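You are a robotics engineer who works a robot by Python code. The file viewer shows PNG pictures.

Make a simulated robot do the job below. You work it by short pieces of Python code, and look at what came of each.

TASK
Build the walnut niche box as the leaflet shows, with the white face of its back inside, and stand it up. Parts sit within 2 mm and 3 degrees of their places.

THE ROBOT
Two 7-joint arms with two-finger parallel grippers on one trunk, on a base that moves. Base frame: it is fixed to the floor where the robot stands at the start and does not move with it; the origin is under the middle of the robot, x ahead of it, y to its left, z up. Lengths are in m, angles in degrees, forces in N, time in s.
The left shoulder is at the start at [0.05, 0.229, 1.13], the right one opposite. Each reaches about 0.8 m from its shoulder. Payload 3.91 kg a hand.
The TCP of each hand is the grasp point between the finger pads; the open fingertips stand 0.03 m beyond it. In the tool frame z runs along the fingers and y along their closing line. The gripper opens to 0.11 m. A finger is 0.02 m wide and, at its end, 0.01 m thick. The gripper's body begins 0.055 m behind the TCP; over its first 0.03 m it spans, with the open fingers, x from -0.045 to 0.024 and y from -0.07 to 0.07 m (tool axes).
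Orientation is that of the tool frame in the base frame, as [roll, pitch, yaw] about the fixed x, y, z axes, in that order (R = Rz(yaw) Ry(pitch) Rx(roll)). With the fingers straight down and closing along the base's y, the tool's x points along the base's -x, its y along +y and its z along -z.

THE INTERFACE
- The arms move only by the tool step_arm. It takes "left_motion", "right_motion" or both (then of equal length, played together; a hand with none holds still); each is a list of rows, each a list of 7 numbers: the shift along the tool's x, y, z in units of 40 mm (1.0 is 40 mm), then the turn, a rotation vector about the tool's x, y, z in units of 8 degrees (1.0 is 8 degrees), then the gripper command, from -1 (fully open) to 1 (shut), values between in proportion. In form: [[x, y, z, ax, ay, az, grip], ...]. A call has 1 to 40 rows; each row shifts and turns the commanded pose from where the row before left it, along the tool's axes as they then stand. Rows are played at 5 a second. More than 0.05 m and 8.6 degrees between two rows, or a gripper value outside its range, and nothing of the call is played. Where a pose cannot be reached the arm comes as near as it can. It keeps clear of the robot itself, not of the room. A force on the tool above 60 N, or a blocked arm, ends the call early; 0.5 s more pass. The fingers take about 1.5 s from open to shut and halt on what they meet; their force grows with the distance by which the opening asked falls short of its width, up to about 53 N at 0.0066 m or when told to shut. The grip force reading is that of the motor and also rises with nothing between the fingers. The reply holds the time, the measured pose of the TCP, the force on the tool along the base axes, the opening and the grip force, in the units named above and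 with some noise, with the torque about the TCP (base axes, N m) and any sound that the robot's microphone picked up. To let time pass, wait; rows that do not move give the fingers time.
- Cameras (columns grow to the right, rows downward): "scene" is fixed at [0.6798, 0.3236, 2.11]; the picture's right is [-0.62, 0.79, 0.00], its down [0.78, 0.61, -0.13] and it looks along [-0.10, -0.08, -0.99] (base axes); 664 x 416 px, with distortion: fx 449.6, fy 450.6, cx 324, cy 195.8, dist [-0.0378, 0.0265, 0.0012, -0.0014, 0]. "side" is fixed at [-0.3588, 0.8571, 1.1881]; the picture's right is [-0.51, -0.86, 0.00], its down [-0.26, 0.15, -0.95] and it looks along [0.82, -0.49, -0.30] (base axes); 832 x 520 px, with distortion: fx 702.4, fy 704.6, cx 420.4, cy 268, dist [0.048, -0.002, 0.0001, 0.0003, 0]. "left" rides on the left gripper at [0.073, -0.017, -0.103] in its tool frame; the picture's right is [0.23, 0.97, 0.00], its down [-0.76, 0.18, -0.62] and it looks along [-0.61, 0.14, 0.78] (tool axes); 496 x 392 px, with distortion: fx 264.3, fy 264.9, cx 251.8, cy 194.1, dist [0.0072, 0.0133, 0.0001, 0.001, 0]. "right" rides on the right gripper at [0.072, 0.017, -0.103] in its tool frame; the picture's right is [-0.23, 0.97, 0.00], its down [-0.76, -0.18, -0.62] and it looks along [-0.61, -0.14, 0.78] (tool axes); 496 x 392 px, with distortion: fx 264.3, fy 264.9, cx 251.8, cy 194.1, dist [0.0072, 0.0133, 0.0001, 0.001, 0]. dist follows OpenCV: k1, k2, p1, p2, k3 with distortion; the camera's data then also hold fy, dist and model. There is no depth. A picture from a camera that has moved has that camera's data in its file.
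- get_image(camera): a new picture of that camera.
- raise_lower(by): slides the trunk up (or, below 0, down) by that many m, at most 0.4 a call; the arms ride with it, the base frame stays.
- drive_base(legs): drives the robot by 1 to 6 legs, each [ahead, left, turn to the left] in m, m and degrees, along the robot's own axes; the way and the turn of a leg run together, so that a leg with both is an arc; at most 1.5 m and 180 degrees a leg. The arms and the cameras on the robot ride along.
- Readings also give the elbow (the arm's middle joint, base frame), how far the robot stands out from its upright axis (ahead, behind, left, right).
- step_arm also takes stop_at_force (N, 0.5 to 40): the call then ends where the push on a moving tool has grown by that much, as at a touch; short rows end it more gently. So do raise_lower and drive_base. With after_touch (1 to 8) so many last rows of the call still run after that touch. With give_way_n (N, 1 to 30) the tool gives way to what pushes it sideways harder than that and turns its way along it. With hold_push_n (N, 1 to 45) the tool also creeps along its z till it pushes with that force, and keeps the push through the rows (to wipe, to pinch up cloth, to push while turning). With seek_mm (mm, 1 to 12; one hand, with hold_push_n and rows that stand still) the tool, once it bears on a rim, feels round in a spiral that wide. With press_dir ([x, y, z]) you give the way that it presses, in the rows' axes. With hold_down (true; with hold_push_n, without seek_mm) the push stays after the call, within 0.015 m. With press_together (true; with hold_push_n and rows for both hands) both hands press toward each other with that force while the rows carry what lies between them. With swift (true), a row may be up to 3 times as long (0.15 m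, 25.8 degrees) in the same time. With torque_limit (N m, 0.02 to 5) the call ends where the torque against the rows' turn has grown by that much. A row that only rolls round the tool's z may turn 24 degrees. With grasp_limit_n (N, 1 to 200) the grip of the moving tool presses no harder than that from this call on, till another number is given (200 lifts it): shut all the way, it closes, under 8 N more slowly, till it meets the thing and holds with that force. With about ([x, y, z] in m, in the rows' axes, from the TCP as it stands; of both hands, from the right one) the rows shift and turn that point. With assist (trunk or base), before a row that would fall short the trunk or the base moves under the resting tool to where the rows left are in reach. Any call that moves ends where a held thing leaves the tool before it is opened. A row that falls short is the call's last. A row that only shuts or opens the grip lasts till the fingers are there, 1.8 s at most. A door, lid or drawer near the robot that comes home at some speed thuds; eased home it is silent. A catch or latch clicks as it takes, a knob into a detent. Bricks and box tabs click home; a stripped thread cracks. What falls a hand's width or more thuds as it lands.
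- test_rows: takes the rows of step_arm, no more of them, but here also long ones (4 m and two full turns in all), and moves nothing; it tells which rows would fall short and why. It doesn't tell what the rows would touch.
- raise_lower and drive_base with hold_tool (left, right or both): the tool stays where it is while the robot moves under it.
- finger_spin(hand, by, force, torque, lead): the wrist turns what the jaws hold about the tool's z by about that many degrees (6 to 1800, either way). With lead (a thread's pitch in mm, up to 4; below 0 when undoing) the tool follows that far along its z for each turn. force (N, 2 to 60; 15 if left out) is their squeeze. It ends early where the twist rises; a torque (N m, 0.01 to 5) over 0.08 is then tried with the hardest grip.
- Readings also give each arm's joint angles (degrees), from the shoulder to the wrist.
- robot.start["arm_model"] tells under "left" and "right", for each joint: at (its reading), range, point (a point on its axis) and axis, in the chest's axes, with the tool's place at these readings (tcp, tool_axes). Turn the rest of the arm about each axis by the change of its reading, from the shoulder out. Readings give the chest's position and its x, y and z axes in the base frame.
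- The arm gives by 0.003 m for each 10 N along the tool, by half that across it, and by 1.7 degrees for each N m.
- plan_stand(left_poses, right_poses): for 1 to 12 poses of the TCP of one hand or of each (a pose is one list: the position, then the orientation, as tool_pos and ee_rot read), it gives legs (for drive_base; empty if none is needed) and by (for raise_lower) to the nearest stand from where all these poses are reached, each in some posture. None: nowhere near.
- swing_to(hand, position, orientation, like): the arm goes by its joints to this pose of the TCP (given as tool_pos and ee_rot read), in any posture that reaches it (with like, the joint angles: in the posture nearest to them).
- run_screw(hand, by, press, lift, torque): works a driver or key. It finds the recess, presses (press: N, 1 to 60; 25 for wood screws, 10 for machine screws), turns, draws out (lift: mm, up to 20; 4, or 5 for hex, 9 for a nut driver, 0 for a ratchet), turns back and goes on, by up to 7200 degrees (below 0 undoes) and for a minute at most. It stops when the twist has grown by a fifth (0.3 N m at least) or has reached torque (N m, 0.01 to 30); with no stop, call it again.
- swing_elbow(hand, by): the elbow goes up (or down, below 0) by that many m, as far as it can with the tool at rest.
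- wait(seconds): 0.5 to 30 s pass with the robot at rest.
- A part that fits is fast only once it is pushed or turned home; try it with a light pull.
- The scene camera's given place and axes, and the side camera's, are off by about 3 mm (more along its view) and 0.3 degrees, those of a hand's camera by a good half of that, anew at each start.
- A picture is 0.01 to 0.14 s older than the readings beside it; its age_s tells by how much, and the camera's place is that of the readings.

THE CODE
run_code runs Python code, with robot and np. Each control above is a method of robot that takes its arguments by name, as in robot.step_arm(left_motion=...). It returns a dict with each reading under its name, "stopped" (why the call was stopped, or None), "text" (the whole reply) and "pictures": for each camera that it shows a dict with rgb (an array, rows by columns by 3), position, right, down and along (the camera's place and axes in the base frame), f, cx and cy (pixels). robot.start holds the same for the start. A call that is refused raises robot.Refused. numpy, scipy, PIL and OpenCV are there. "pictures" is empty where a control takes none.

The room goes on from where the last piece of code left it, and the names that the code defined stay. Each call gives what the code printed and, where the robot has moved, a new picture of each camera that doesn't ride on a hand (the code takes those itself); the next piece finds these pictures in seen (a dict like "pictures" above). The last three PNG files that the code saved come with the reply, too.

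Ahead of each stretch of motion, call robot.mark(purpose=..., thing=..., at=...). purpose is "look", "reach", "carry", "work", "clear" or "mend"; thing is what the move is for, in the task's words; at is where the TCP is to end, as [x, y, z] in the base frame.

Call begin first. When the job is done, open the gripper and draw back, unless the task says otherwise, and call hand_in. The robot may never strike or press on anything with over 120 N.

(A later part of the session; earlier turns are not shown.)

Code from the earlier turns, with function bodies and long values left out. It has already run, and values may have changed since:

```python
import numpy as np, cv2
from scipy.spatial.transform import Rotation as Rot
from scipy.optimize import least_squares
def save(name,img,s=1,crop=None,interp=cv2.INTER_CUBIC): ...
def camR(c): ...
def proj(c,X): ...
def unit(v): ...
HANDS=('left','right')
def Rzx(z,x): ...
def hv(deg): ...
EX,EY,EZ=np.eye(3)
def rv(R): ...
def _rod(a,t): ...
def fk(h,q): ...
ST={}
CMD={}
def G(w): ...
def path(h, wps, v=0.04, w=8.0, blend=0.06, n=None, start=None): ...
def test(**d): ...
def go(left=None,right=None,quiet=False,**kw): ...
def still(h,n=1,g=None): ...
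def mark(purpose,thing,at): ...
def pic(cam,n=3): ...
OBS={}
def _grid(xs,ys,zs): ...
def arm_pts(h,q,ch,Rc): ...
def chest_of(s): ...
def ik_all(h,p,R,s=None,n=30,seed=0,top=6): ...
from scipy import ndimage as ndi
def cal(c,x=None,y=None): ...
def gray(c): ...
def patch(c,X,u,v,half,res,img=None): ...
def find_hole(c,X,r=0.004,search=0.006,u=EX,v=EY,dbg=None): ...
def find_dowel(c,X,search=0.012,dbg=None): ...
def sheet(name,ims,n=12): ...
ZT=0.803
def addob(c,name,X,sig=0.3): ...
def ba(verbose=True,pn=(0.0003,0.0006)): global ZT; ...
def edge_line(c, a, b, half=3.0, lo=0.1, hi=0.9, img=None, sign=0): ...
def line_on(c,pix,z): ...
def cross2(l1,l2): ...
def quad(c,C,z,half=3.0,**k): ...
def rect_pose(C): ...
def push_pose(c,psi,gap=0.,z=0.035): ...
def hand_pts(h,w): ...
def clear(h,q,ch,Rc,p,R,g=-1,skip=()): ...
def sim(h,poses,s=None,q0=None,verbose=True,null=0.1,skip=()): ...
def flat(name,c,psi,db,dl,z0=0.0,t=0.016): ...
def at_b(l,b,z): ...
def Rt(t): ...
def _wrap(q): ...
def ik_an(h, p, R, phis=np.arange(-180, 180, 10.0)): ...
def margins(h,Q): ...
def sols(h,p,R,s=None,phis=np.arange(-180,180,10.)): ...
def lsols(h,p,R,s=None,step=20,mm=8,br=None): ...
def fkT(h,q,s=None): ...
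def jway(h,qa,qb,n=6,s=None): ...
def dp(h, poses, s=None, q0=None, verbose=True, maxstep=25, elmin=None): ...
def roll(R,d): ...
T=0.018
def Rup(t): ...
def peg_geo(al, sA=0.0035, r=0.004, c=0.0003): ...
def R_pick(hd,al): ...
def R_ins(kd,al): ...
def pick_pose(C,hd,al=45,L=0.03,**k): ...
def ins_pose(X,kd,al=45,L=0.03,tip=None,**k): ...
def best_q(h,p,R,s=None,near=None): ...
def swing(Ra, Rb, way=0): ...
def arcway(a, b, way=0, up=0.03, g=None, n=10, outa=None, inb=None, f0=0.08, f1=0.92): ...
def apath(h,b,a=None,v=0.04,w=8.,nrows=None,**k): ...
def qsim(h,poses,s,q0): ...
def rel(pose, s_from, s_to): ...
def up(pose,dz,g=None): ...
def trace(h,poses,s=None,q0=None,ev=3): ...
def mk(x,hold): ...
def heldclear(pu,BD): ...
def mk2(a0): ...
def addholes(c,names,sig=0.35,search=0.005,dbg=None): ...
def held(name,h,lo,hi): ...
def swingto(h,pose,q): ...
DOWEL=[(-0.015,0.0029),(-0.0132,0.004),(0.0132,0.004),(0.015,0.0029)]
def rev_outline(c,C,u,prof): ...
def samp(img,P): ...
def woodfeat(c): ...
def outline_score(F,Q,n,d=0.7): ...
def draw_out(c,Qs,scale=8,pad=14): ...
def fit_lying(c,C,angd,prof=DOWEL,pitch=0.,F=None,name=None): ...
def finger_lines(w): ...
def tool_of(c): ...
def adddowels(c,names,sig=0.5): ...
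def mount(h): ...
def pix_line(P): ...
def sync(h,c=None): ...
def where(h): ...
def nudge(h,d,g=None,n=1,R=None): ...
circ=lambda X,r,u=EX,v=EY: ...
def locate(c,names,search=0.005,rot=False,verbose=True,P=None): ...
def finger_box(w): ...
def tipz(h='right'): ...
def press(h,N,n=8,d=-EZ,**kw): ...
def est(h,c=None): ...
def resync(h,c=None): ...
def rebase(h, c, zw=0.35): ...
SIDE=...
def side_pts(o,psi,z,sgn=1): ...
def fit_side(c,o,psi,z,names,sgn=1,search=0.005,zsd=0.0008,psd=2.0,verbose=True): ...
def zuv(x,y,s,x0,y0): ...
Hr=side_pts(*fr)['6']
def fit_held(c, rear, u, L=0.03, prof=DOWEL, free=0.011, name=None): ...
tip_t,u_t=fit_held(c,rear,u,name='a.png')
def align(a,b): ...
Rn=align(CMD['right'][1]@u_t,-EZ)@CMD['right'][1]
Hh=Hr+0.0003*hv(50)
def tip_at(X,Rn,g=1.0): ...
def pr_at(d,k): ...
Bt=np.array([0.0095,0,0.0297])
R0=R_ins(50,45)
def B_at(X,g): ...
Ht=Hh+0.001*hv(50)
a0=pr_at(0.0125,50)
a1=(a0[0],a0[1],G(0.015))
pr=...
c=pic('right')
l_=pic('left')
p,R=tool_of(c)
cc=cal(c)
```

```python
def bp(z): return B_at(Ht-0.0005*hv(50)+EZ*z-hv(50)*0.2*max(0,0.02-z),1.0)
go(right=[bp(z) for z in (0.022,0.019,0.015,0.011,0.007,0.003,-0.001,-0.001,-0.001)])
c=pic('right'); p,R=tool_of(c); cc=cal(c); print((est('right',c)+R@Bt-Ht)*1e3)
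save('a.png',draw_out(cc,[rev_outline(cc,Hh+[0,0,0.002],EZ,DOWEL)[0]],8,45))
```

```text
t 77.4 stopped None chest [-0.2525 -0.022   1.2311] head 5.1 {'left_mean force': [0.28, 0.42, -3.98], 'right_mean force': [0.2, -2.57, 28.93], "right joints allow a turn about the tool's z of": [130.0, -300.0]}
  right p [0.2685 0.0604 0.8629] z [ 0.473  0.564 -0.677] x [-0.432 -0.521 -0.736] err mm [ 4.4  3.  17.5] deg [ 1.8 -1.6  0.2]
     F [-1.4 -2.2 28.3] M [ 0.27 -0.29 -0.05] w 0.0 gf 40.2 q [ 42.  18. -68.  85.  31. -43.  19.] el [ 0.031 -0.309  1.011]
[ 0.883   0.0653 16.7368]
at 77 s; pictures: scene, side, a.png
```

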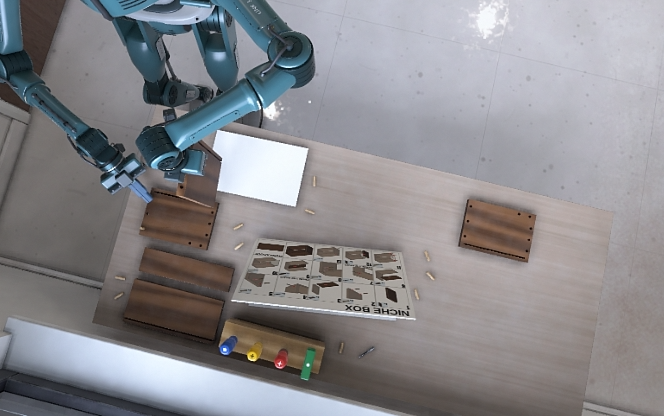

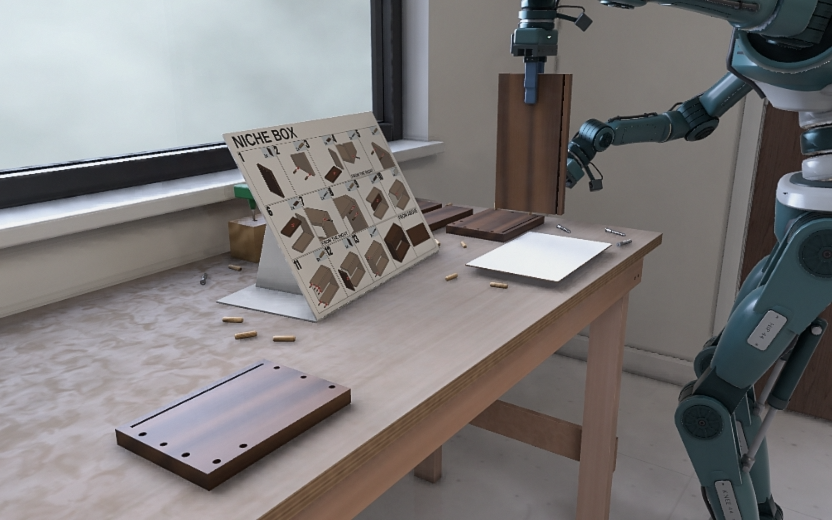

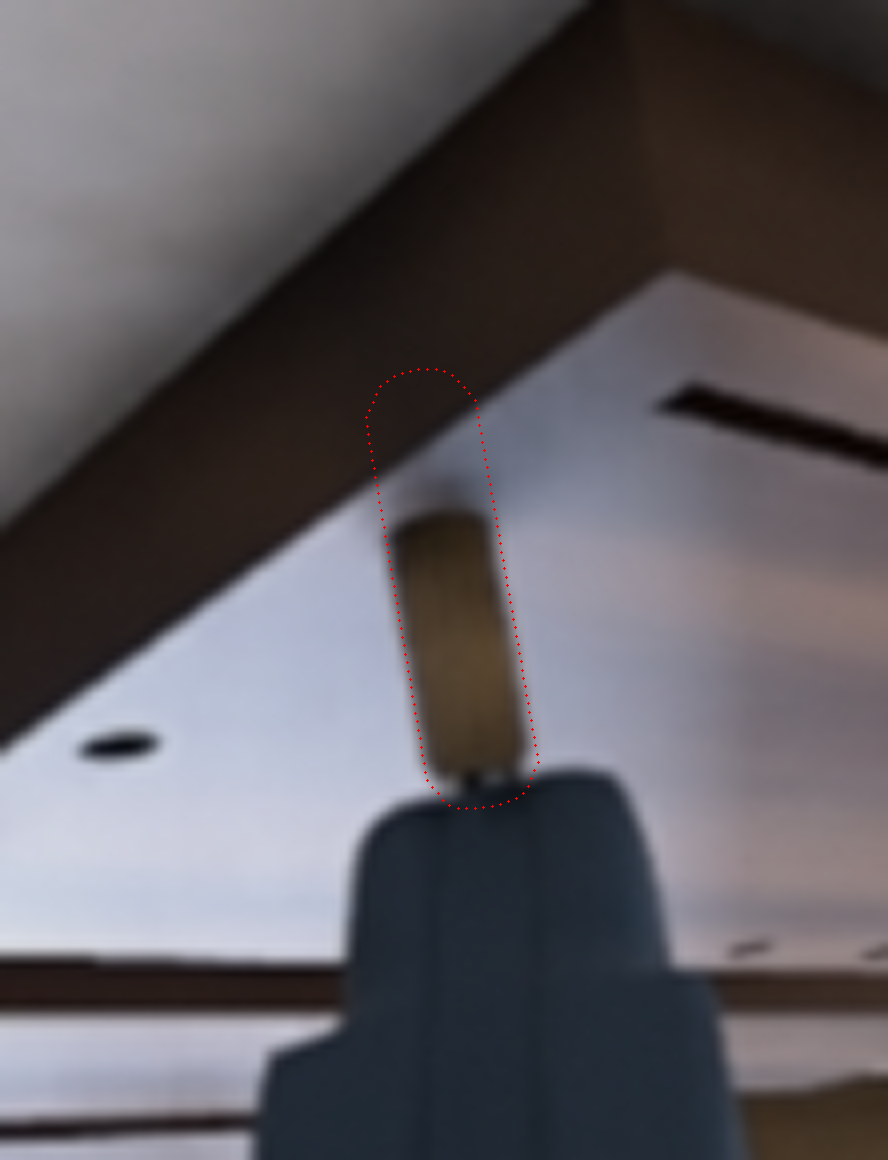

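```python
rw=[bp(0.012),bp(0.026),B_at(Ht-0.03*hv(50)+[0,0,0.04],G(0.03)),B_at(Ht-0.075*hv(50)+[0,0,0.03],G(0.07))]
oS,psS=np.array([0.2443,0.0612]),0.7
SP=side_pts(oS,psS,ZT+T)
Rl=Rzx(-EZ,-hv(psS)); hole_t=np.array([0.041,0,0.2397])
lp=(SP['6']+[0,0,0.018+0.010]-Rl@hole_t,Rl,1.0)
pr=path('right',rw,v=0.02,blend=0.01); pl=still('left',4)+path('left',[(lp[0]+[-0.01,0.03,0.02],),lp],v=0.03)
OBS.pop('bottom',None); sim('left',pl); test(left=pl,right=pr)
mark('carry','bottom board',up(lp,-0.028)[0]); go(left=pl+[pl[-1]]*3,right=pr)
c=pic('right'); l_=pic('left'); d_=pic('side',6)
save('a.png',c['rgb'],3,(0,0,496,270)); save('b.png',l_['rgb'],3,(0,0,496,270)); save('c.png',d_['rgb'],7,(420,130,600,260))
```

```text
sim left 13 err 0.0000 margin 22 jump 7 {'arm': (0.308, 'w:leaflet', 4), 'hand': (0.27, 'h:leaflet', 6), 'finger': (0.222, 'f:dw8', 12)} q [  99.    7.  -98.   55.  -79.   89. -137.] el [0.08 0.26 1.28]
test(13 rows): every row is in reach
t 80.8 stopped None chest [-0.2491 -0.0203  1.2312] head 5.1 {'left_mean force': [0.27, -0.18, -4.15], 'right_mean force': [0.25, -0.22, 0.0], "left joints allow a turn about the tool's z of": [30.0, -310.0], "right joints allow a turn about the tool's z of": [150.0, -300.0]}
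  left p [0.3167 0.0699 1.0843] z [-0.004  0.005 -1.   ] x [-1.    -0.016  0.003] err mm [-0.5 -1.2 -1.7] deg [0.3 0.2 0.2]
     F [ 0.6 -0.1 -3.8] M [ 0.   -0.02 -0.02] w 0.0178 gf 53.0 q [  97.    8.  -95.   56.  -82.   91. -136.] el [0.085 0.261 1.268]
  right p [0.2211 0.0036 0.8752] z [ 0.453  0.545 -0.706] x [-0.453 -0.542 -0.708] err mm [ 2.2 -0.  -1.2] deg [ 0.1 -0.   0.2]
     F [ 0.1 -0.4  0.1] M [-0.   -0.01  0.  ] w 0.0697 gf 0.1 q [ 37.  31. -67. 103.  30. -49.  23.] el [ 0.004 -0.372  1.018]
at 81 s; pictures: scene, side, a.png, b.png, c.png
```

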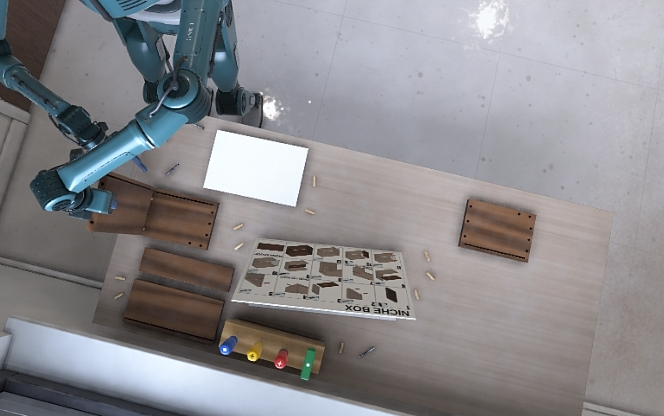

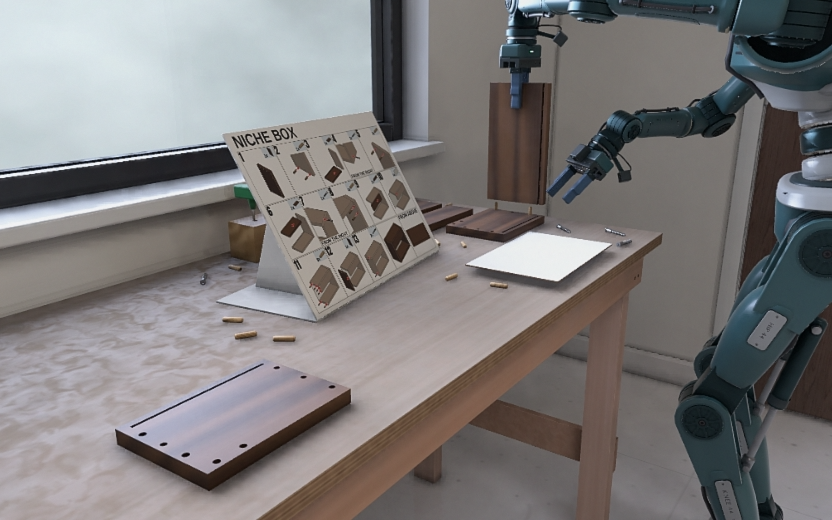

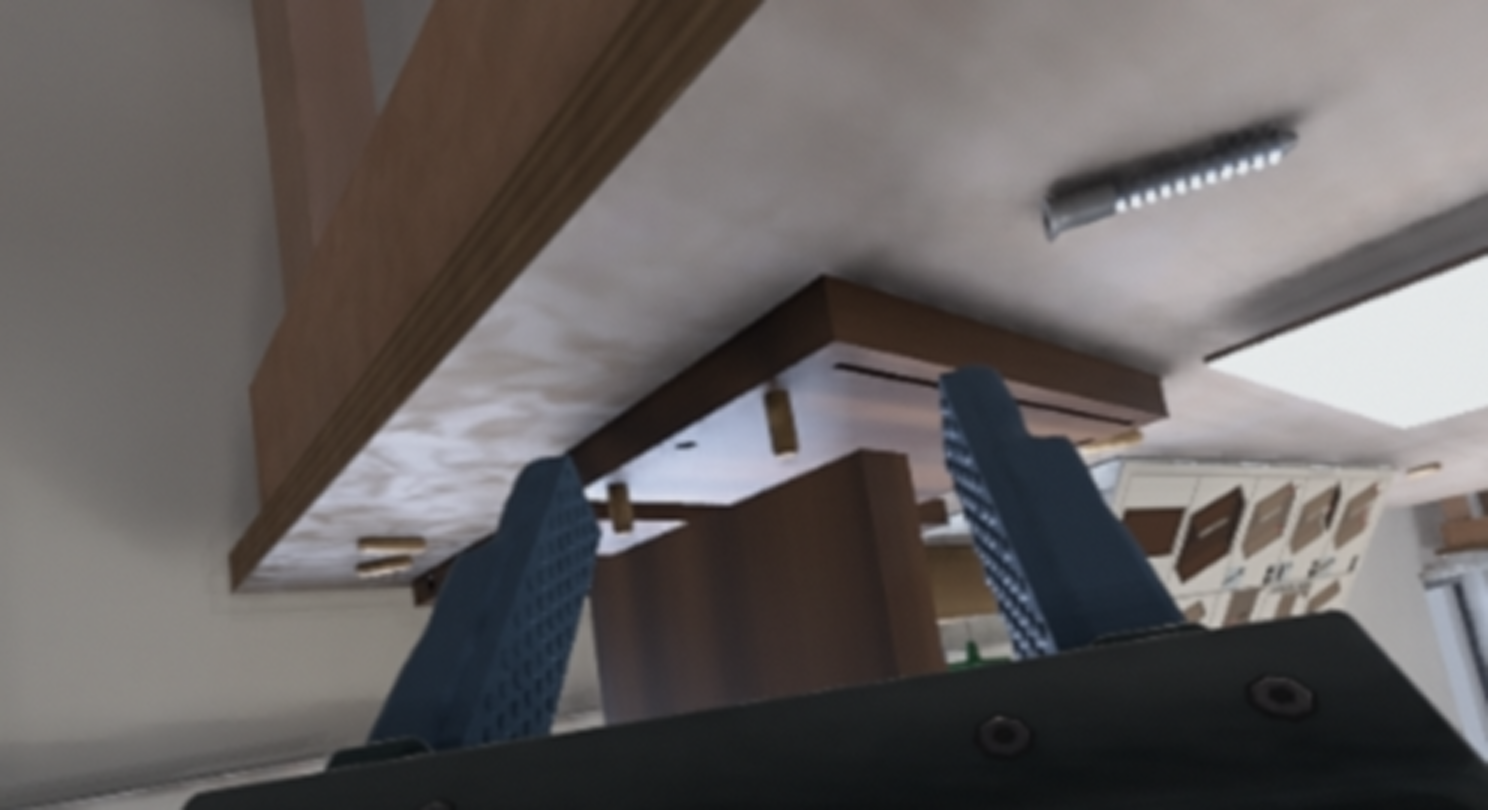

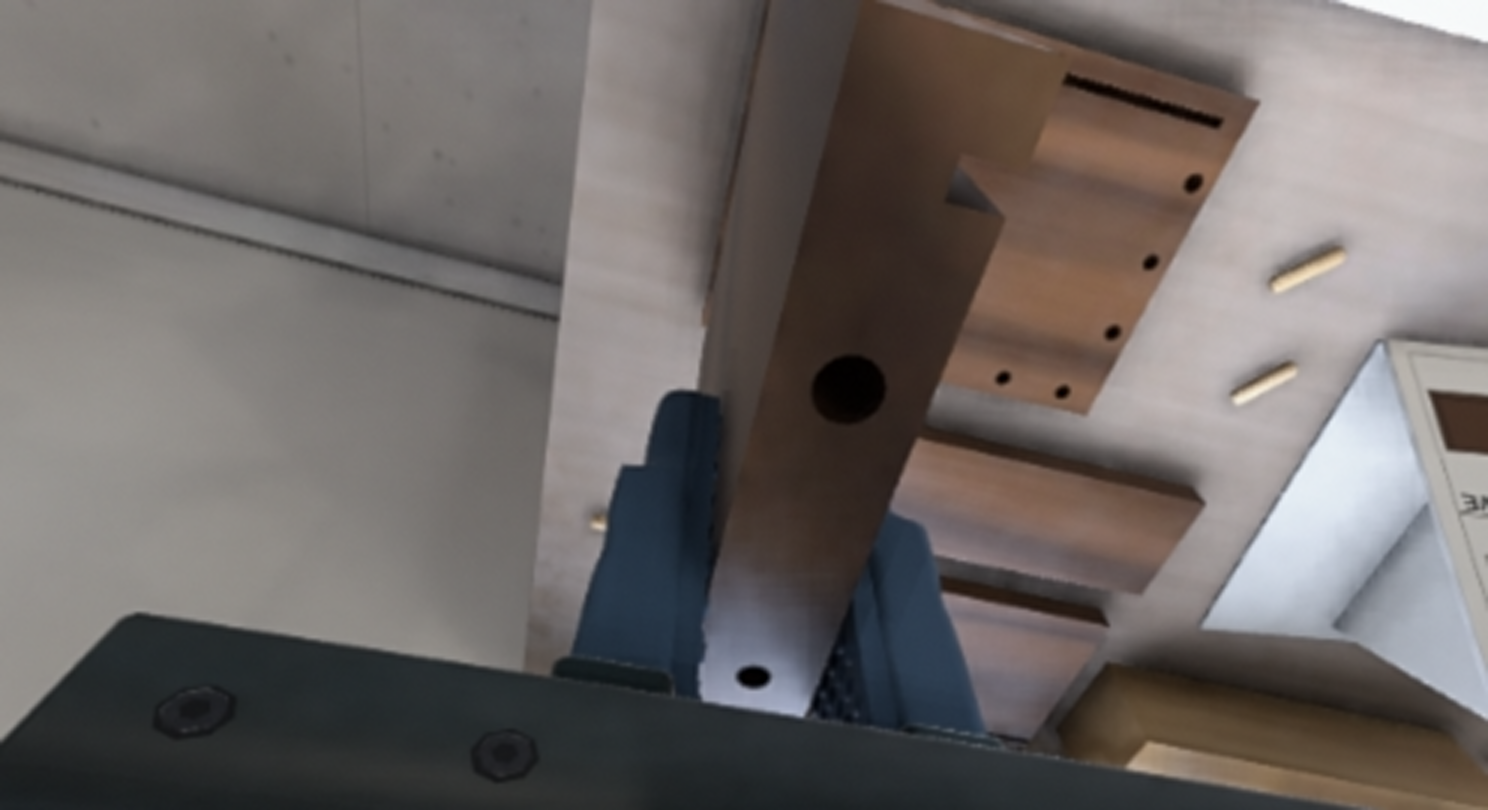

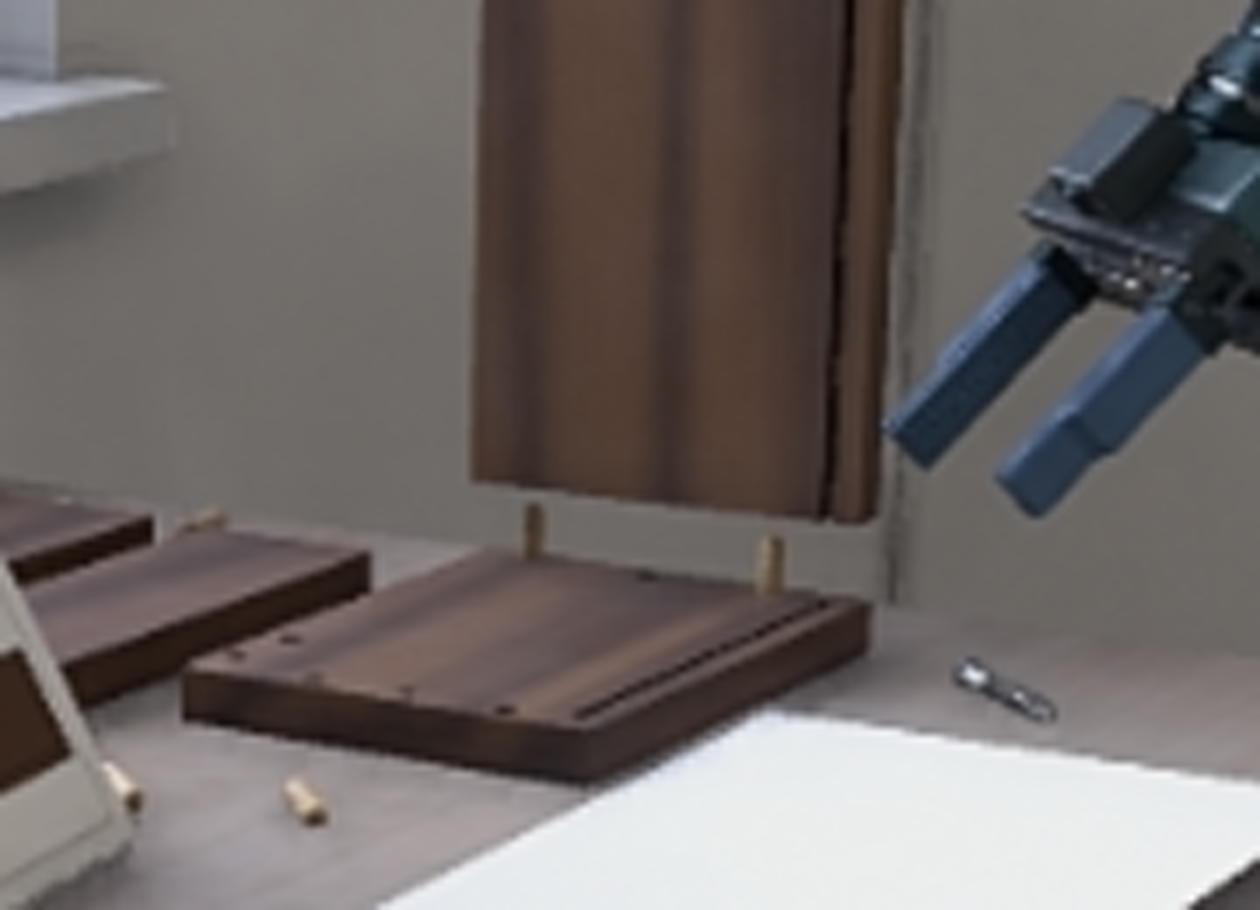

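```python
lib9=r'''
def box_edges(lo,hi):
    lo=np.array(lo,float); hi=np.array(hi,float); E=[]
    for ax in range(3):
        o=[i for i in range(3) if i!=ax]
        for a in (0,1):
            for b in (0,1):
                p=lo.copy(); p[o[0]]=(lo,hi)[a][o[0]]; p[o[1]]=(lo,hi)[b][o[1]]; q=p.copy(); q[ax]=hi[ax]; E.append((p,q))
    return E
def mkobj(p,R,boxes,holes=(),sd=(0.003,0.003,0.003,0.01,0.01,0.01),edges=None,piv=None):
    return dict(p=np.array(p,float),R=np.array(R,float),boxes=[(np.array(a,float),np.array(b,float)) for a,b in boxes],holes=list(holes),sd=np.array(sd,float),edges=edges if edges is not None else [e for b in boxes for e in box_edges(*b)],piv=np.zeros(3) if piv is None else np.array(piv,float))
def wbox(p,R,lo,hi,grow=0): lo=np.array(lo,float); hi=np.array(hi,float); return (p+R@((lo+hi)/2),R,(hi-lo)/2+grow)
def hand_boxes(h,p,R,w,grow=0.003):
    B=[wbox(p,R,[-0.01,w/2,0.005],[0.01,w/2+0.011,0.03],grow),wbox(p,R,[-0.01,-w/2-0.011,0.005],[0.01,-w/2,0.03],grow),
       wbox(p,R,[-0.01,w/2,-0.055],[0.01,w/2+0.017,0.008],grow),wbox(p,R,[-0.01,-w/2-0.017,-0.055],[0.01,-w/2,0.008],grow),
       wbox(p,R,[-0.024,-0.07,-0.1],[0.024,0.07,-0.052],grow),wbox(p,R,[-0.045,-0.03,-0.11],[0,0.03,-0.055],grow),wbox(p,R,[-0.04,-0.04,-0.23],[0.035,0.04,-0.1],0)]
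    return B
def robot_boxes(cam=None):
    B=[]
    for h in HANDS:
        B+=hand_boxes(h,ST[h]['p'],ST[h]['R'],ST[h]['w'])
        if cam!=h: B.append(wbox(ST[h]['p'],ST[h]['R'],[0.03,-0.04,-0.14],[0.1,0.04,-0.085]))
        W=fk(h,ST[h]['q'])[2]@ST['Rc'].T+ST['chest']
        for a,b,r in ((W[1],W[3],0.07),(W[3],W[5],0.052)):
            Rr=Rzx(b-a,[0.3,0.5,0.81]); B.append(((a+b)/2,Rr,np.array([r,r,np.linalg.norm(b-a)/2+0.04])))
    return B
def hidden(o,X,boxes):
    H=np.zeros(len(X),bool)
    for c,R,hf in boxes:
        a=(o-c)@R; d=(X-o)@R; d=np.where(np.abs(d)<1e-12,1e-12,d)
        if np.all(np.abs(a)<hf): continue
        t1=(-hf-a)/d; t2=(hf-a)/d; tn=np.minimum(t1,t2).max(1); tf=np.maximum(t1,t2).min(1)
        H|=(tn<tf)&(tn>0)&(tn<1)
    return H
def edge_obs(c,a,b,boxes,half,minc=2.0):
    a=np.asarray(a); b=np.asarray(b); f=np.linspace(0,1,200); X=a+f[:,None]*(b-a)
    ok=((X-c['position'])@c['along']>0.03); H_,W_=c['rgb'].shape[:2]
    if ok.sum()<3: return []
    n_=(X-c['position'])@camR(c).T; ok&=(np.abs(n_[:,0])<1.1*n_[:,2])&(np.abs(n_[:,1])<0.9*n_[:,2])
    if ok.sum()<3: return []
    P=proj(c,X); ok&=(P[:,0]>5)&(P[:,0]<W_-6)&(P[:,1]>5)&(P[:,1]<H_-6)&~hidden(c['position'],X,boxes)
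    s=np.r_[0,np.cumsum(np.linalg.norm(np.diff(P,axis=0),axis=1)*(ok[1:]&ok[:-1]))]; out=[]
    lab,m=ndi.label(ok); ss=np.arange(-half-1.5,half+1.51,0.125)
    for k in range(1,m+1):
        I=np.where(lab==k)[0]; L=s[I[-1]]-s[I[0]]-4
        if L<4: continue
        nch=max(1,int(L/12))
        for j in range(nch):
            t=s[I[0]]+2+(j+np.linspace(0,1,10))*L/nch; ff=np.interp(t,s[I],f[I]); Q=proj(c,a+ff[:,None]*(b-a)); d=unit(Q[-1]-Q[0]); n=np.array([-d[1],d[0]])
            M=(Q[:,None]+ss[None,:,None]*n).astype(np.float32); pr=cv2.remap(c['rgb'].astype(np.float32),M[...,0],M[...,1],cv2.INTER_CUBIC).mean(0)
            g=np.linalg.norm(ndi.gaussian_filter1d(pr,4,axis=0,order=1),axis=1)*8/1.73
            pk=[i for i in range(12,len(ss)-12) if g[i]>=g[i-1] and g[i]>g[i+1] and g[i]>minc]
            if not pk: continue
            i=max(pk,key=lambda i:np.sqrt(g[i])*np.exp(-0.5*(ss[i]/(0.7*half))**2)); de=0.5*(g[i-1]-g[i+1])/(g[i-1]-2*g[i]+g[i+1])*0.125
            fm=np.interp(t.mean(),s[I],f[I]); out.append((fm,proj(c,a+fm*(b-a))+(ss[i]+de)*n,n,0.22+1.5/g[i]))
    return out
def fit_scene(cs,objs,halfs=(4,2.5,1.5,1.2),extra=(),draw=None,verbose=True,csd=None,link=None,holesearch=0.004):
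    # objs: dict of objects; cs: pictures. Solves object poses and small camera offsets.
    names=list(objs); cams=[cal(c) for c in cs]; no=len(names); x=np.zeros(6*(no+len(cs)))
    def opose(x,i):
        o=objs[names[i]]; Q=Rot.from_rotvec(x[6*i+3:6*i+6]).as_matrix(); pv=o['p']+o['R']@o['piv']; return pv+x[6*i:6*i+3]+Q@(o['p']-pv),Q@o['R']
    def cpose(x,j):
        y=x[6*(no+j):6*(no+j)+6]; d=dict(cams[j]); Q=Rot.from_rotvec(y[3:]).as_matrix(); d['position']=d['position']+y[:3]
        for k in ('right','down','along'): d[k]=Q@d[k]
        return d
    pri=np.concatenate([objs[n]['sd'] for n in names]+[(csd or {}).get(c['name'],[0.0008]*3+[0.001]*3 if c['name'] in HANDS else [0.001]*3+[0.0004]*3) for c in cs])
    for it,half in enumerate(halfs):
        obs=[]
        for j in range(len(cs)):
            c=cpose(x,j); boxes=list(extra)+cs[j].get('rb',robot_boxes(cs[j]['name']))+[wbox(*opose(x,i),lo,hi,-0.0003) for i in range(no) for lo,hi in objs[names[i]]['boxes']]
            hf=half if c['name'] in HANDS else max(1.0,half*0.5)
            for i,n in enumerate(names):
                p,R=opose(x,i); Xs=[];U=[];N=[];S=[]
                for a,b in objs[n]['edges']:
                    for f,uv,nn,sg in edge_obs(c,p+R@a,p+R@b,boxes,hf): Xs.append(a+f*(b-a)); U.append(uv); N.append(nn); S.append(sg)
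                for hp,hn,r in objs[n]['holes']:
                    X=p+R@np.asarray(hp); nw=R@np.asarray(hn); v=c['position']-X; D=np.linalg.norm(v)
                    if v@nw/D<0.2 or -v@c['along']/D<0.6: continue
                    uv=proj(c,X); u_=unit(np.cross(nw,[0.3,0.5,0.81])); v_=np.cross(nw,u_)
                    ring=X+0.0006*nw+(r+0.002)*np.array([u_,-u_,v_,-v_])
                    if not(8<uv[0]<c['rgb'].shape[1]-9 and 8<uv[1]<c['rgb'].shape[0]-9) or hidden(c['position'],ring,boxes).any(): continue
                    Xh,rr,ct=find_hole(c,X,r=r,search=holesearch*half/4+0.0005,u=u_,v=v_)
                    if ct>6 and 0.6*r<rr<1.4*r:
                        for nn in np.eye(2): Xs.append(np.asarray(hp,float)); U.append(proj(c,Xh)); N.append(nn); S.append(0.13)
                if Xs: obs.append((j,i,np.array(Xs),np.array(U),np.array(N),np.array(S)))
        def res(x,det=False):
            out=[]
            for j,i,Xs,U,N,S in obs:
                p,R=opose(x,i); out.append(((proj(cpose(x,j),Xs@R.T+p)-U)*N).sum(1)/S)
            if det: return out
            r=np.concatenate(out); r=np.sign(r)*np.sqrt(2*1.5**2*np.log1p(0.5*(r/1.5)**2)) if it else np.sign(r)*np.sqrt(2*4*(np.sqrt(1+r*r/4)-1))
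            return np.r_[r,x/pri,link(dict((n,opose(x,i)) for i,n in enumerate(names)),[cpose(x,j) for j in range(len(cs))]) if link else []]
        s=least_squares(res,x,x_scale=pri,max_nfev=25); x=s.x
    out={n:opose(x,i) for i,n in enumerate(names)}; cc=[cpose(x,j) for j in range(len(cs))]; C=np.linalg.inv(s.jac.T@s.jac); sd=np.sqrt(np.diag(C))
    if verbose:
        for i,n in enumerate(names): print(n,'moved',(x[6*i:6*i+3]*1e3).round(1),np.degrees(x[6*i+3:6*i+6]).round(2),'sd',(sd[6*i:6*i+3]*1e3).round(1),np.degrees(sd[6*i+3:6*i+6]).round(2))
        if no==2: print(' relative sd',(np.sqrt(np.diag(C[:3,:3]+C[6:9,6:9]-2*C[:3,6:9]))*1e3).round(2))
        print(' cams',[(cs[j]['name'],(x[6*(no+j):6*(no+j)+3]*1e3).round(1).tolist()) for j in range(len(cs))])
        print(' fits',[(cs[j]['name'],names[i],len(r),round(float(np.median(np.abs(r))),1)) for (j,i,*_),r in zip(obs,res(x,True))])
    if draw:
        for j,fn in enumerate(draw):
            if not fn: continue
            pts=[]; bad=[]
            for (jj,i,Xs,U,N,S),r in zip(obs,res(x,True)):
                if jj==j: p,R=opose(x,i); P=proj(cc[j],Xs@R.T+p); pts.append(P); bad.append(np.abs(r)>2.5)
            if not pts: continue
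            P=np.vstack(pts); bad=np.concatenate(bad); x0,y0=np.maximum(0,P.min(0)-20).astype(int); x1,y1=(P.max(0)+20).astype(int); sc=max(1,min(8,int(1300/max(x1-x0,1.3*(y1-y0)))))
            im=np.clip(cv2.resize(cs[j]['rgb'][y0:y1,x0:x1],None,fx=sc,fy=sc,interpolation=cv2.INTER_CUBIC)*1.3,0,255).astype(np.uint8).copy()
            for q,b_ in zip(P,bad): cv2.circle(im,tuple(np.round((q-[x0,y0]+0.5)*sc-0.5).astype(int)),2,(255,0,0) if b_ else (0,255,0),-1)
            save(fn,im)
    return out,cc
# part models in the box frame: x right, y to the back, z up; origin at the right side's inner face, back edge, bottom edge
BW=0.264
def side_model(right=True,outer=False):
    x0,x1=(0,T) if right else (-BW-T,-BW); xi=0 if right else -BW; sg=-1 if right else 1
    holes=[((xi,-a,b),(sg,0,0),0.0035 if k in '27' else 0.004) for k,(a,b) in SIDE.items()]
    return [((x0,-0.14,0),(x1,0,0.2))],holes
def board_model(which):
    if which=='bottom': bx=((-BW,-0.14,0),(0,0,T)); hs=[(-0.032,0.009,0.004),(-0.076,0.009,0.0025),(-0.12,0.009,0.004)]
    if which=='top': bx=((-BW,-0.122,0.2-T),(0,0,0.2)); hs=[(-0.032,0.191,0.004),(-0.065,0.191,0.0025),(-0.098,0.191,0.004)]
    if which=='rail': bx=((-BW,-0.14,0.2-RAILW),(0,-0.122,0.2)); hs=[(-0.131,0.182,0.004),(-0.131,0.15,0.004)]
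    return [bx],[((x,y,z),(s,0,0),r) for x,s in ((0,1),(-BW,-1)) for y,z,r in hs]
RAILW=0.068
def Rbox(back_dir): return np.array([-EZ,hv(back_dir),np.cross(-EZ,hv(back_dir))]).T
'''
open('/workdir/lib9.py','w').write(lib9); exec(lib9)
for k in (c,l_,d_): k['rb']=robot_boxes(k['name'])
Rb=Rbox(180+psS); pS=np.array([*oS,ZT+T])
pL,RL=tool_of(l_); Rbd=RL@Rl.T@Rb; pbd=pL+RL@hole_t-Rbd@np.array([0,-0.032,0.009])
def mk_two(pS,Rb,pbd,Rbd,which='bottom',piv=(0,-0.076,0.009)):
    return {'side':mkobj(pS,Rb,*side_model(),sd=[.002,.002,.0004,1e-4,1e-4,.02],piv=piv),which:mkobj(pbd,Rbd,*board_model(which),sd=[.002,.002,.002,.005,.005,.005],piv=piv)}
F,cc3=fit_scene([c,l_,d_],mk_two(pS,Rb,pbd,Rbd),draw=['a.png','b.png','c.png'],extra=[OBS['back']])
def gap(F,which,pts):
    for h_ in pts: print(h_,'board hole - side hole',((F[which][0]+F[which][1]@np.array(h_)-F['side'][0]-F['side'][1]@np.array(h_))*1e3).round(2))
    print('turn',rv(F[which][1]@F['side'][1].T).round(2))
gap(F,'bottom',[(0,-0.032,0.009),(0,-0.12,0.009)])
```

```text
side moved [-1.5 -0.7 -0. ] [ 0.   -0.   -0.42] sd [0.5 0.5 0.3] [0.01 0.01 0.06]
bottom moved [-0.4 -0.8 -0.3] [-0.02  0.35 -0.15] sd [0.5 0.5 0.3] [0.06 0.07 0.08]
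 relative sd [0.2  0.15 0.12]
 cams [('right', [1.1, 0.7, 0.4]), ('left', [-0.2, -0.2, -0.2]), ('side', [-1.1, -0.4, -0.1])]
 fits [('right', 'side', 36, 0.8), ('right', 'bottom', 13, 0.4), ('left', 'side', 52, 0.2), ('left', 'bottom', 44, 0.4), ('side', 'side', 35, 0.5), ('side', 'bottom', 35, 0.3)]
(0, -0.032, 0.009) board hole - side hole [-1.17  1.01 27.31]
(0, -0.12, 0.009) board hole - side hole [-1.19  1.71 26.35]
turn [0.3  0.63 0.45]
at 81 s; pictures: a.png, b.png, c.png
```

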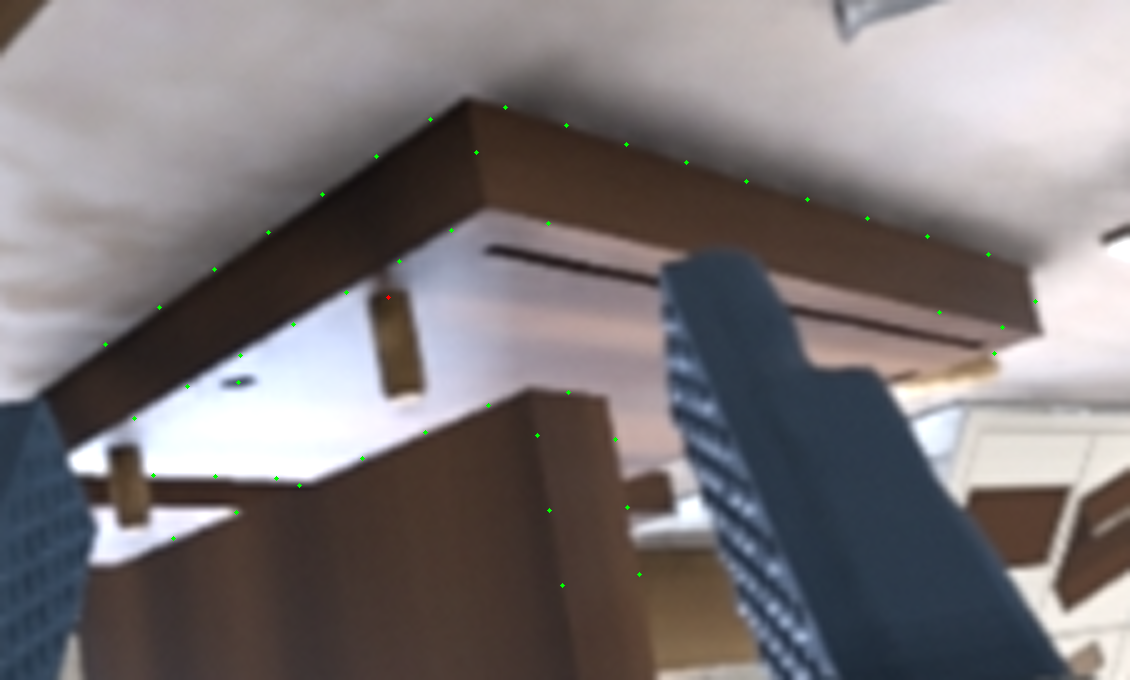

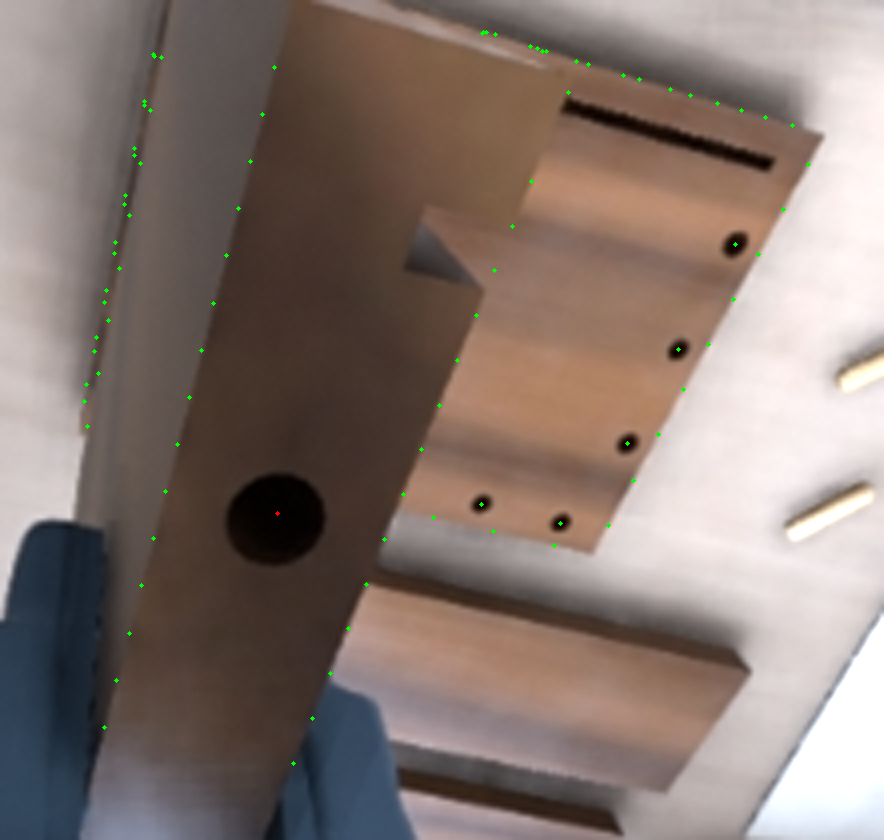

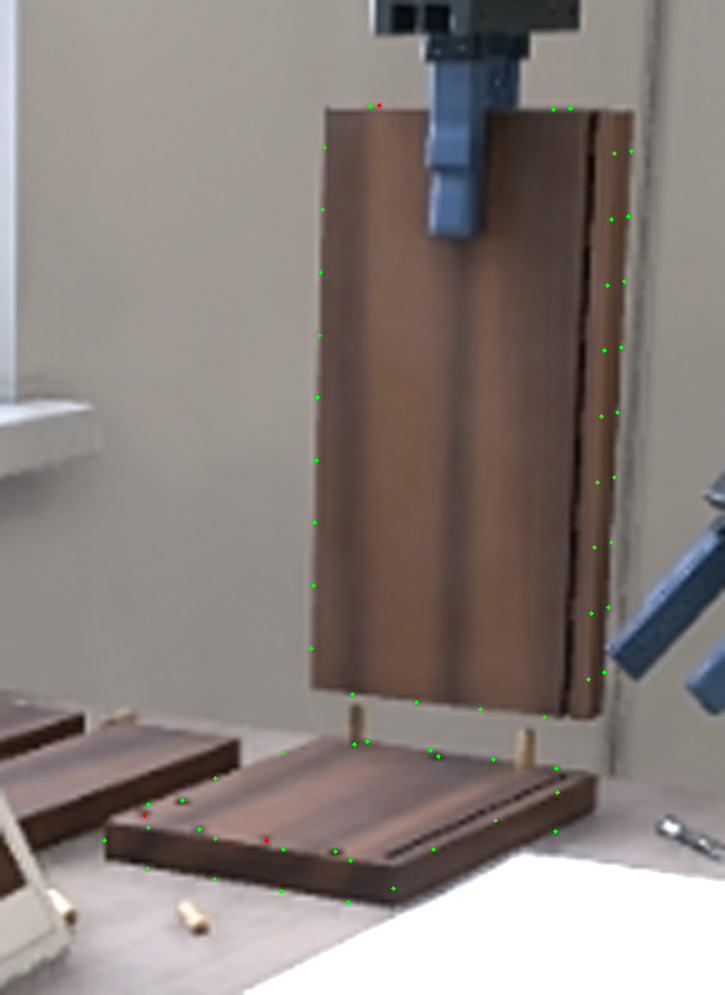

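```python
def seat_pose(h,F,which,base='side',cmd=None):
    # commanded pose that brings the held part to its place on the base part
    cmd=cmd or CMD[h]; Q=F[base][1]@F[which][1].T
    return (F[base][0]+Q@(cmd[0]-F[which][0]),Q@cmd[1],cmd[2])
home=seat_pose('left',F,'bottom')
mark('work','bottom board',home[0])
go(left=[up(home,z) for z in (0.024,0.021,0.0195,0.018,0.0165,0.015,0.0135,0.012,0.012,0.012)])
def look3(cams=('right','left','side')):
    out=[]
    for n in cams:
        k=pic(n,3 if n in HANDS else 5); k['rb']=robot_boxes(n); out.append(k)
    return out
cs3=look3(); F2,_=fit_scene(cs3,mk_two(*F['side'],F['side'][0]+[0,0,0.013],F['side'][1]),draw=['a.png'],extra=[OBS['back']]); gap(F2,'bottom',[(0,-0.032,0.009),(0,-0.12,0.009)])
```

```text
t 82.9 stopped None chest [-0.2497 -0.0209  1.2304] head 5.1 {'left_mean force': [-0.12, -0.15, 2.98], 'right_mean force': [0.09, -0.34, 0.28], "left joints allow a turn about the tool's z of": [30.0, -310.0]}
  left p [0.3149 0.0716 1.0731] z [ 0.005 -0.002 -1.   ] x [-1.    -0.007 -0.005] err mm [-0.8  0.6  2. ] deg [0.2 0.3 0.2]
     F [-0.9 -0.5  3. ] M [0.05 0.06 0.01] w 0.0178 gf 52.7 q [  96.    9.  -95.   58.  -83.   89. -136.] el [0.086 0.264 1.262]
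side moved [-0.  -0.1 -0.2] [-0.   -0.   -0.02] sd [0.5 0.5 0.3] [0.01 0.01 0.05]
bottom moved [0.1 0.1 2.1] [-0.02 -0.03 -0.02] sd [0.5 0.6 0.3] [0.06 0.07 0.08]
 relative sd [0.2  0.18 0.12]
 cams [('right', [0.7, 0.4, 0.3]), ('left', [-0.0, -0.2, 0.2]), ('side', [-1.1, -0.3, -0.2])]
 fits [('right', 'side', 34, 0.7), ('right', 'bottom', 15, 0.3), ('left', 'side', 55, 0.4), ('left', 'bottom', 41, 0.4), ('side', 'side', 37, 0.5), ('side', 'bottom', 35, 0.3)]
(0, -0.032, 0.009) board hole - side hole [ 0.11  0.25 15.25]
(0, -0.12, 0.009) board hole - side hole [ 0.11  0.25 15.3 ]
turn [-0.02 -0.03 -0.  ]
at 83 s; pictures: scene, side, a.png
```

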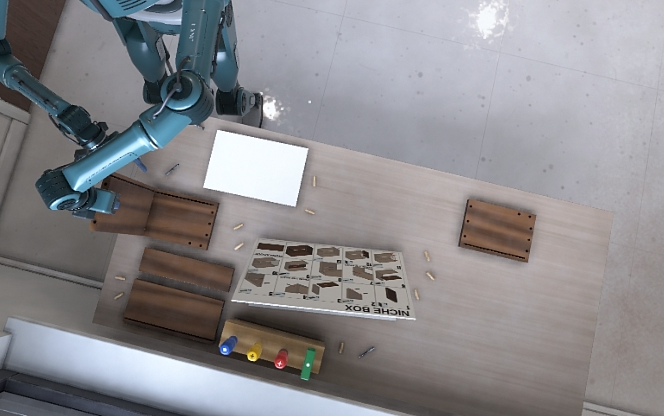

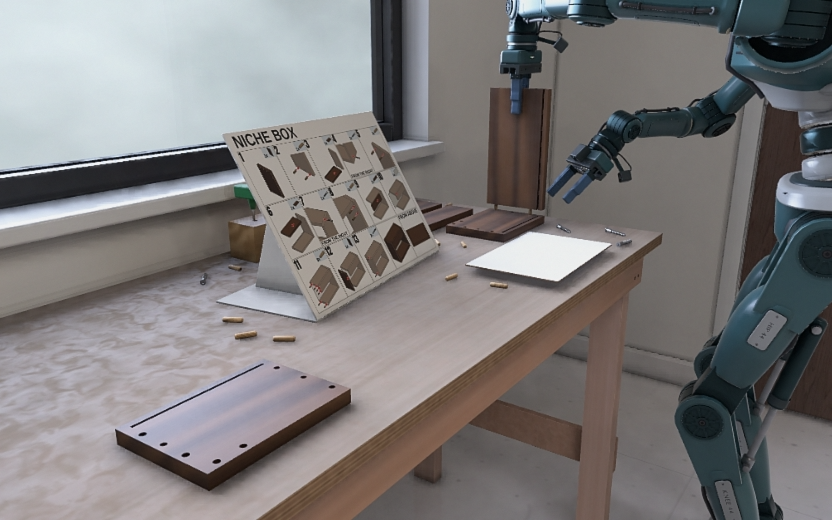

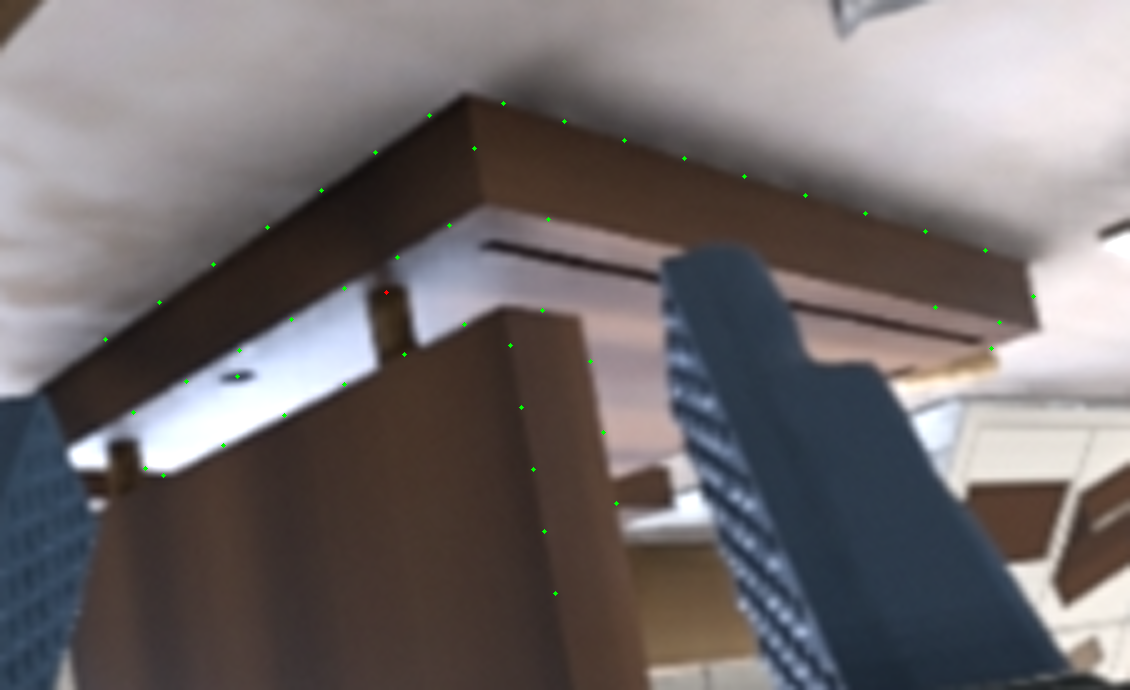

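```python
F=F2
go(left=[up(home,z) for z in np.r_[np.arange(0.009,-0.0181,-0.003),-0.018,-0.018]])
def refit(F,which,g,pts,piv=(0,-0.076,0.009),cams=('right','left','side'),draw=['a.png']):
    cs3=look3(cams); F2,_=fit_scene(cs3,mk_two(*F['side'],F['side'][0]+[0,0,g],F['side'][1],which,piv),draw=draw,extra=[OBS['back']],verbose=False); gap(F2,which,pts); return F2
BP=[(0,-0.032,0.009),(0,-0.12,0.009)]
F2=refit(F,'bottom',max(0,ST['left']['p'][2]-home[0][2]),BP)
```

```text
t 85.6 stopped None chest [-0.2544 -0.0222  1.2319] head 5.1 {'left_mean force': [-2.29, -0.04, 40.07], 'right_mean force': [0.09, -0.23, -0.15], "left joints allow a turn about the tool's z of": [30.0, -310.0]}
  left p [0.3145 0.0711 1.0649] z [ 0.01  0.   -1.  ] x [-1.    -0.009 -0.01 ] err mm [-1.2  0.1 23.8] deg [0.3 0.  0.3]
     F [-1.   2.7 39.9] M [0.3  0.41 0.02] w 0.0178 gf 52.9 q [  95.    8.  -95.   57.  -84.   88. -136.] el [0.084 0.267 1.259]
(0, -0.032, 0.009) board hole - side hole [ 0.24 -0.01  7.26]
(0, -0.12, 0.009) board hole - side hole [0.24 0.05 7.55]
turn [ 0.13 -0.19  0.04]
at 86 s; pictures: scene, side, a.png
```

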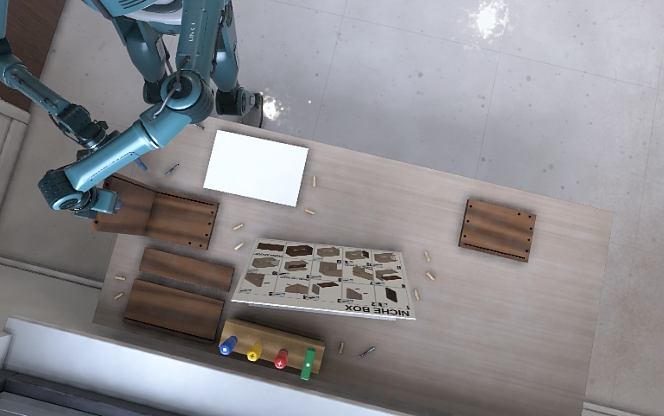

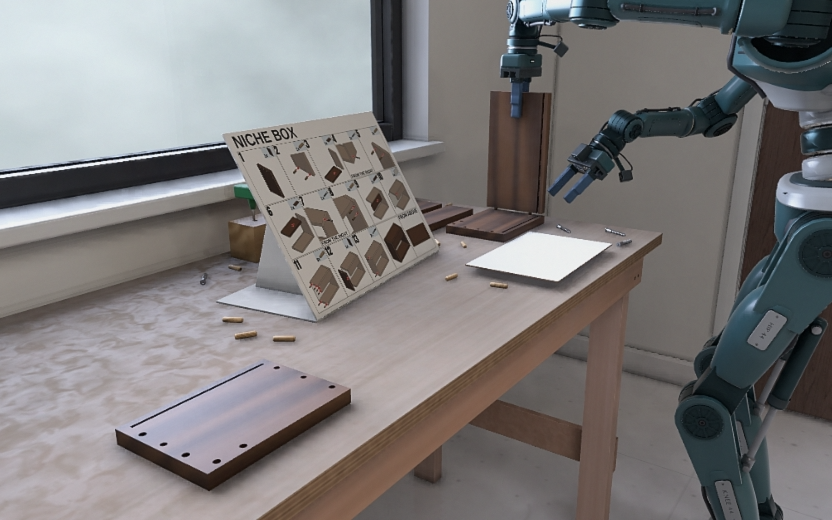

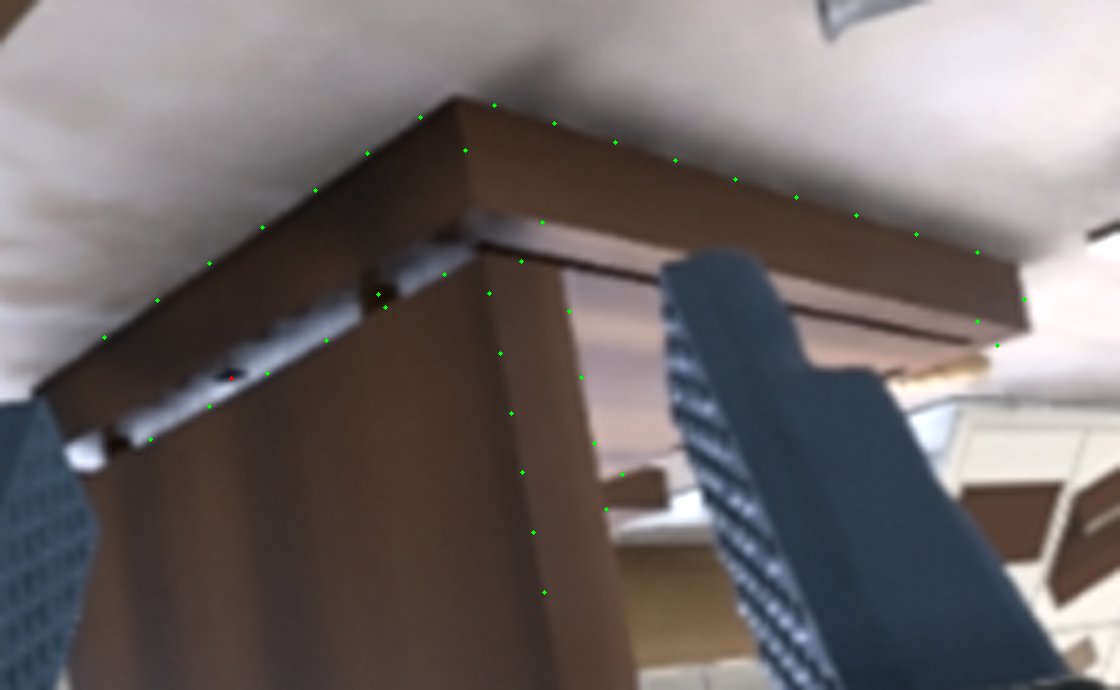

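```python
go(left=[up(home,z) for z in (-0.021,-0.024,-0.027,-0.027,-0.027)])
F2=refit(F,'bottom',0.004,BP)
```

```text
t 86.7 stopped None chest [-0.2549 -0.0221  1.2319] head 5.1 {'left_mean force': [-2.3, 0.73, 44.41], 'right_mean force': [0.44, -0.19, 0.02], "left joints allow a turn about the tool's z of": [30.0, -310.0]}
  left p [0.3153 0.0688 1.0604] z [ 0.024  0.    -1.   ] x [-1.    -0.007 -0.024] err mm [-0.4 -2.2 28.3] deg [ 0.3 -0.8  0.2]
     F [-2.5  1.6 44.5] M [0.29 0.17 0.  ] w 0.0179 gf 53.6 q [  94.    8.  -96.   58.  -84.   88. -136.] el [0.083 0.264 1.254]
(0, -0.032, 0.009) board hole - side hole [ 0.16 -0.25  5.26]
(0, -0.12, 0.009) board hole - side hole [ 0.16 -0.2   5.15]
turn [0.13 0.07 0.04]
at 87 s; pictures: scene, side, a.png
```

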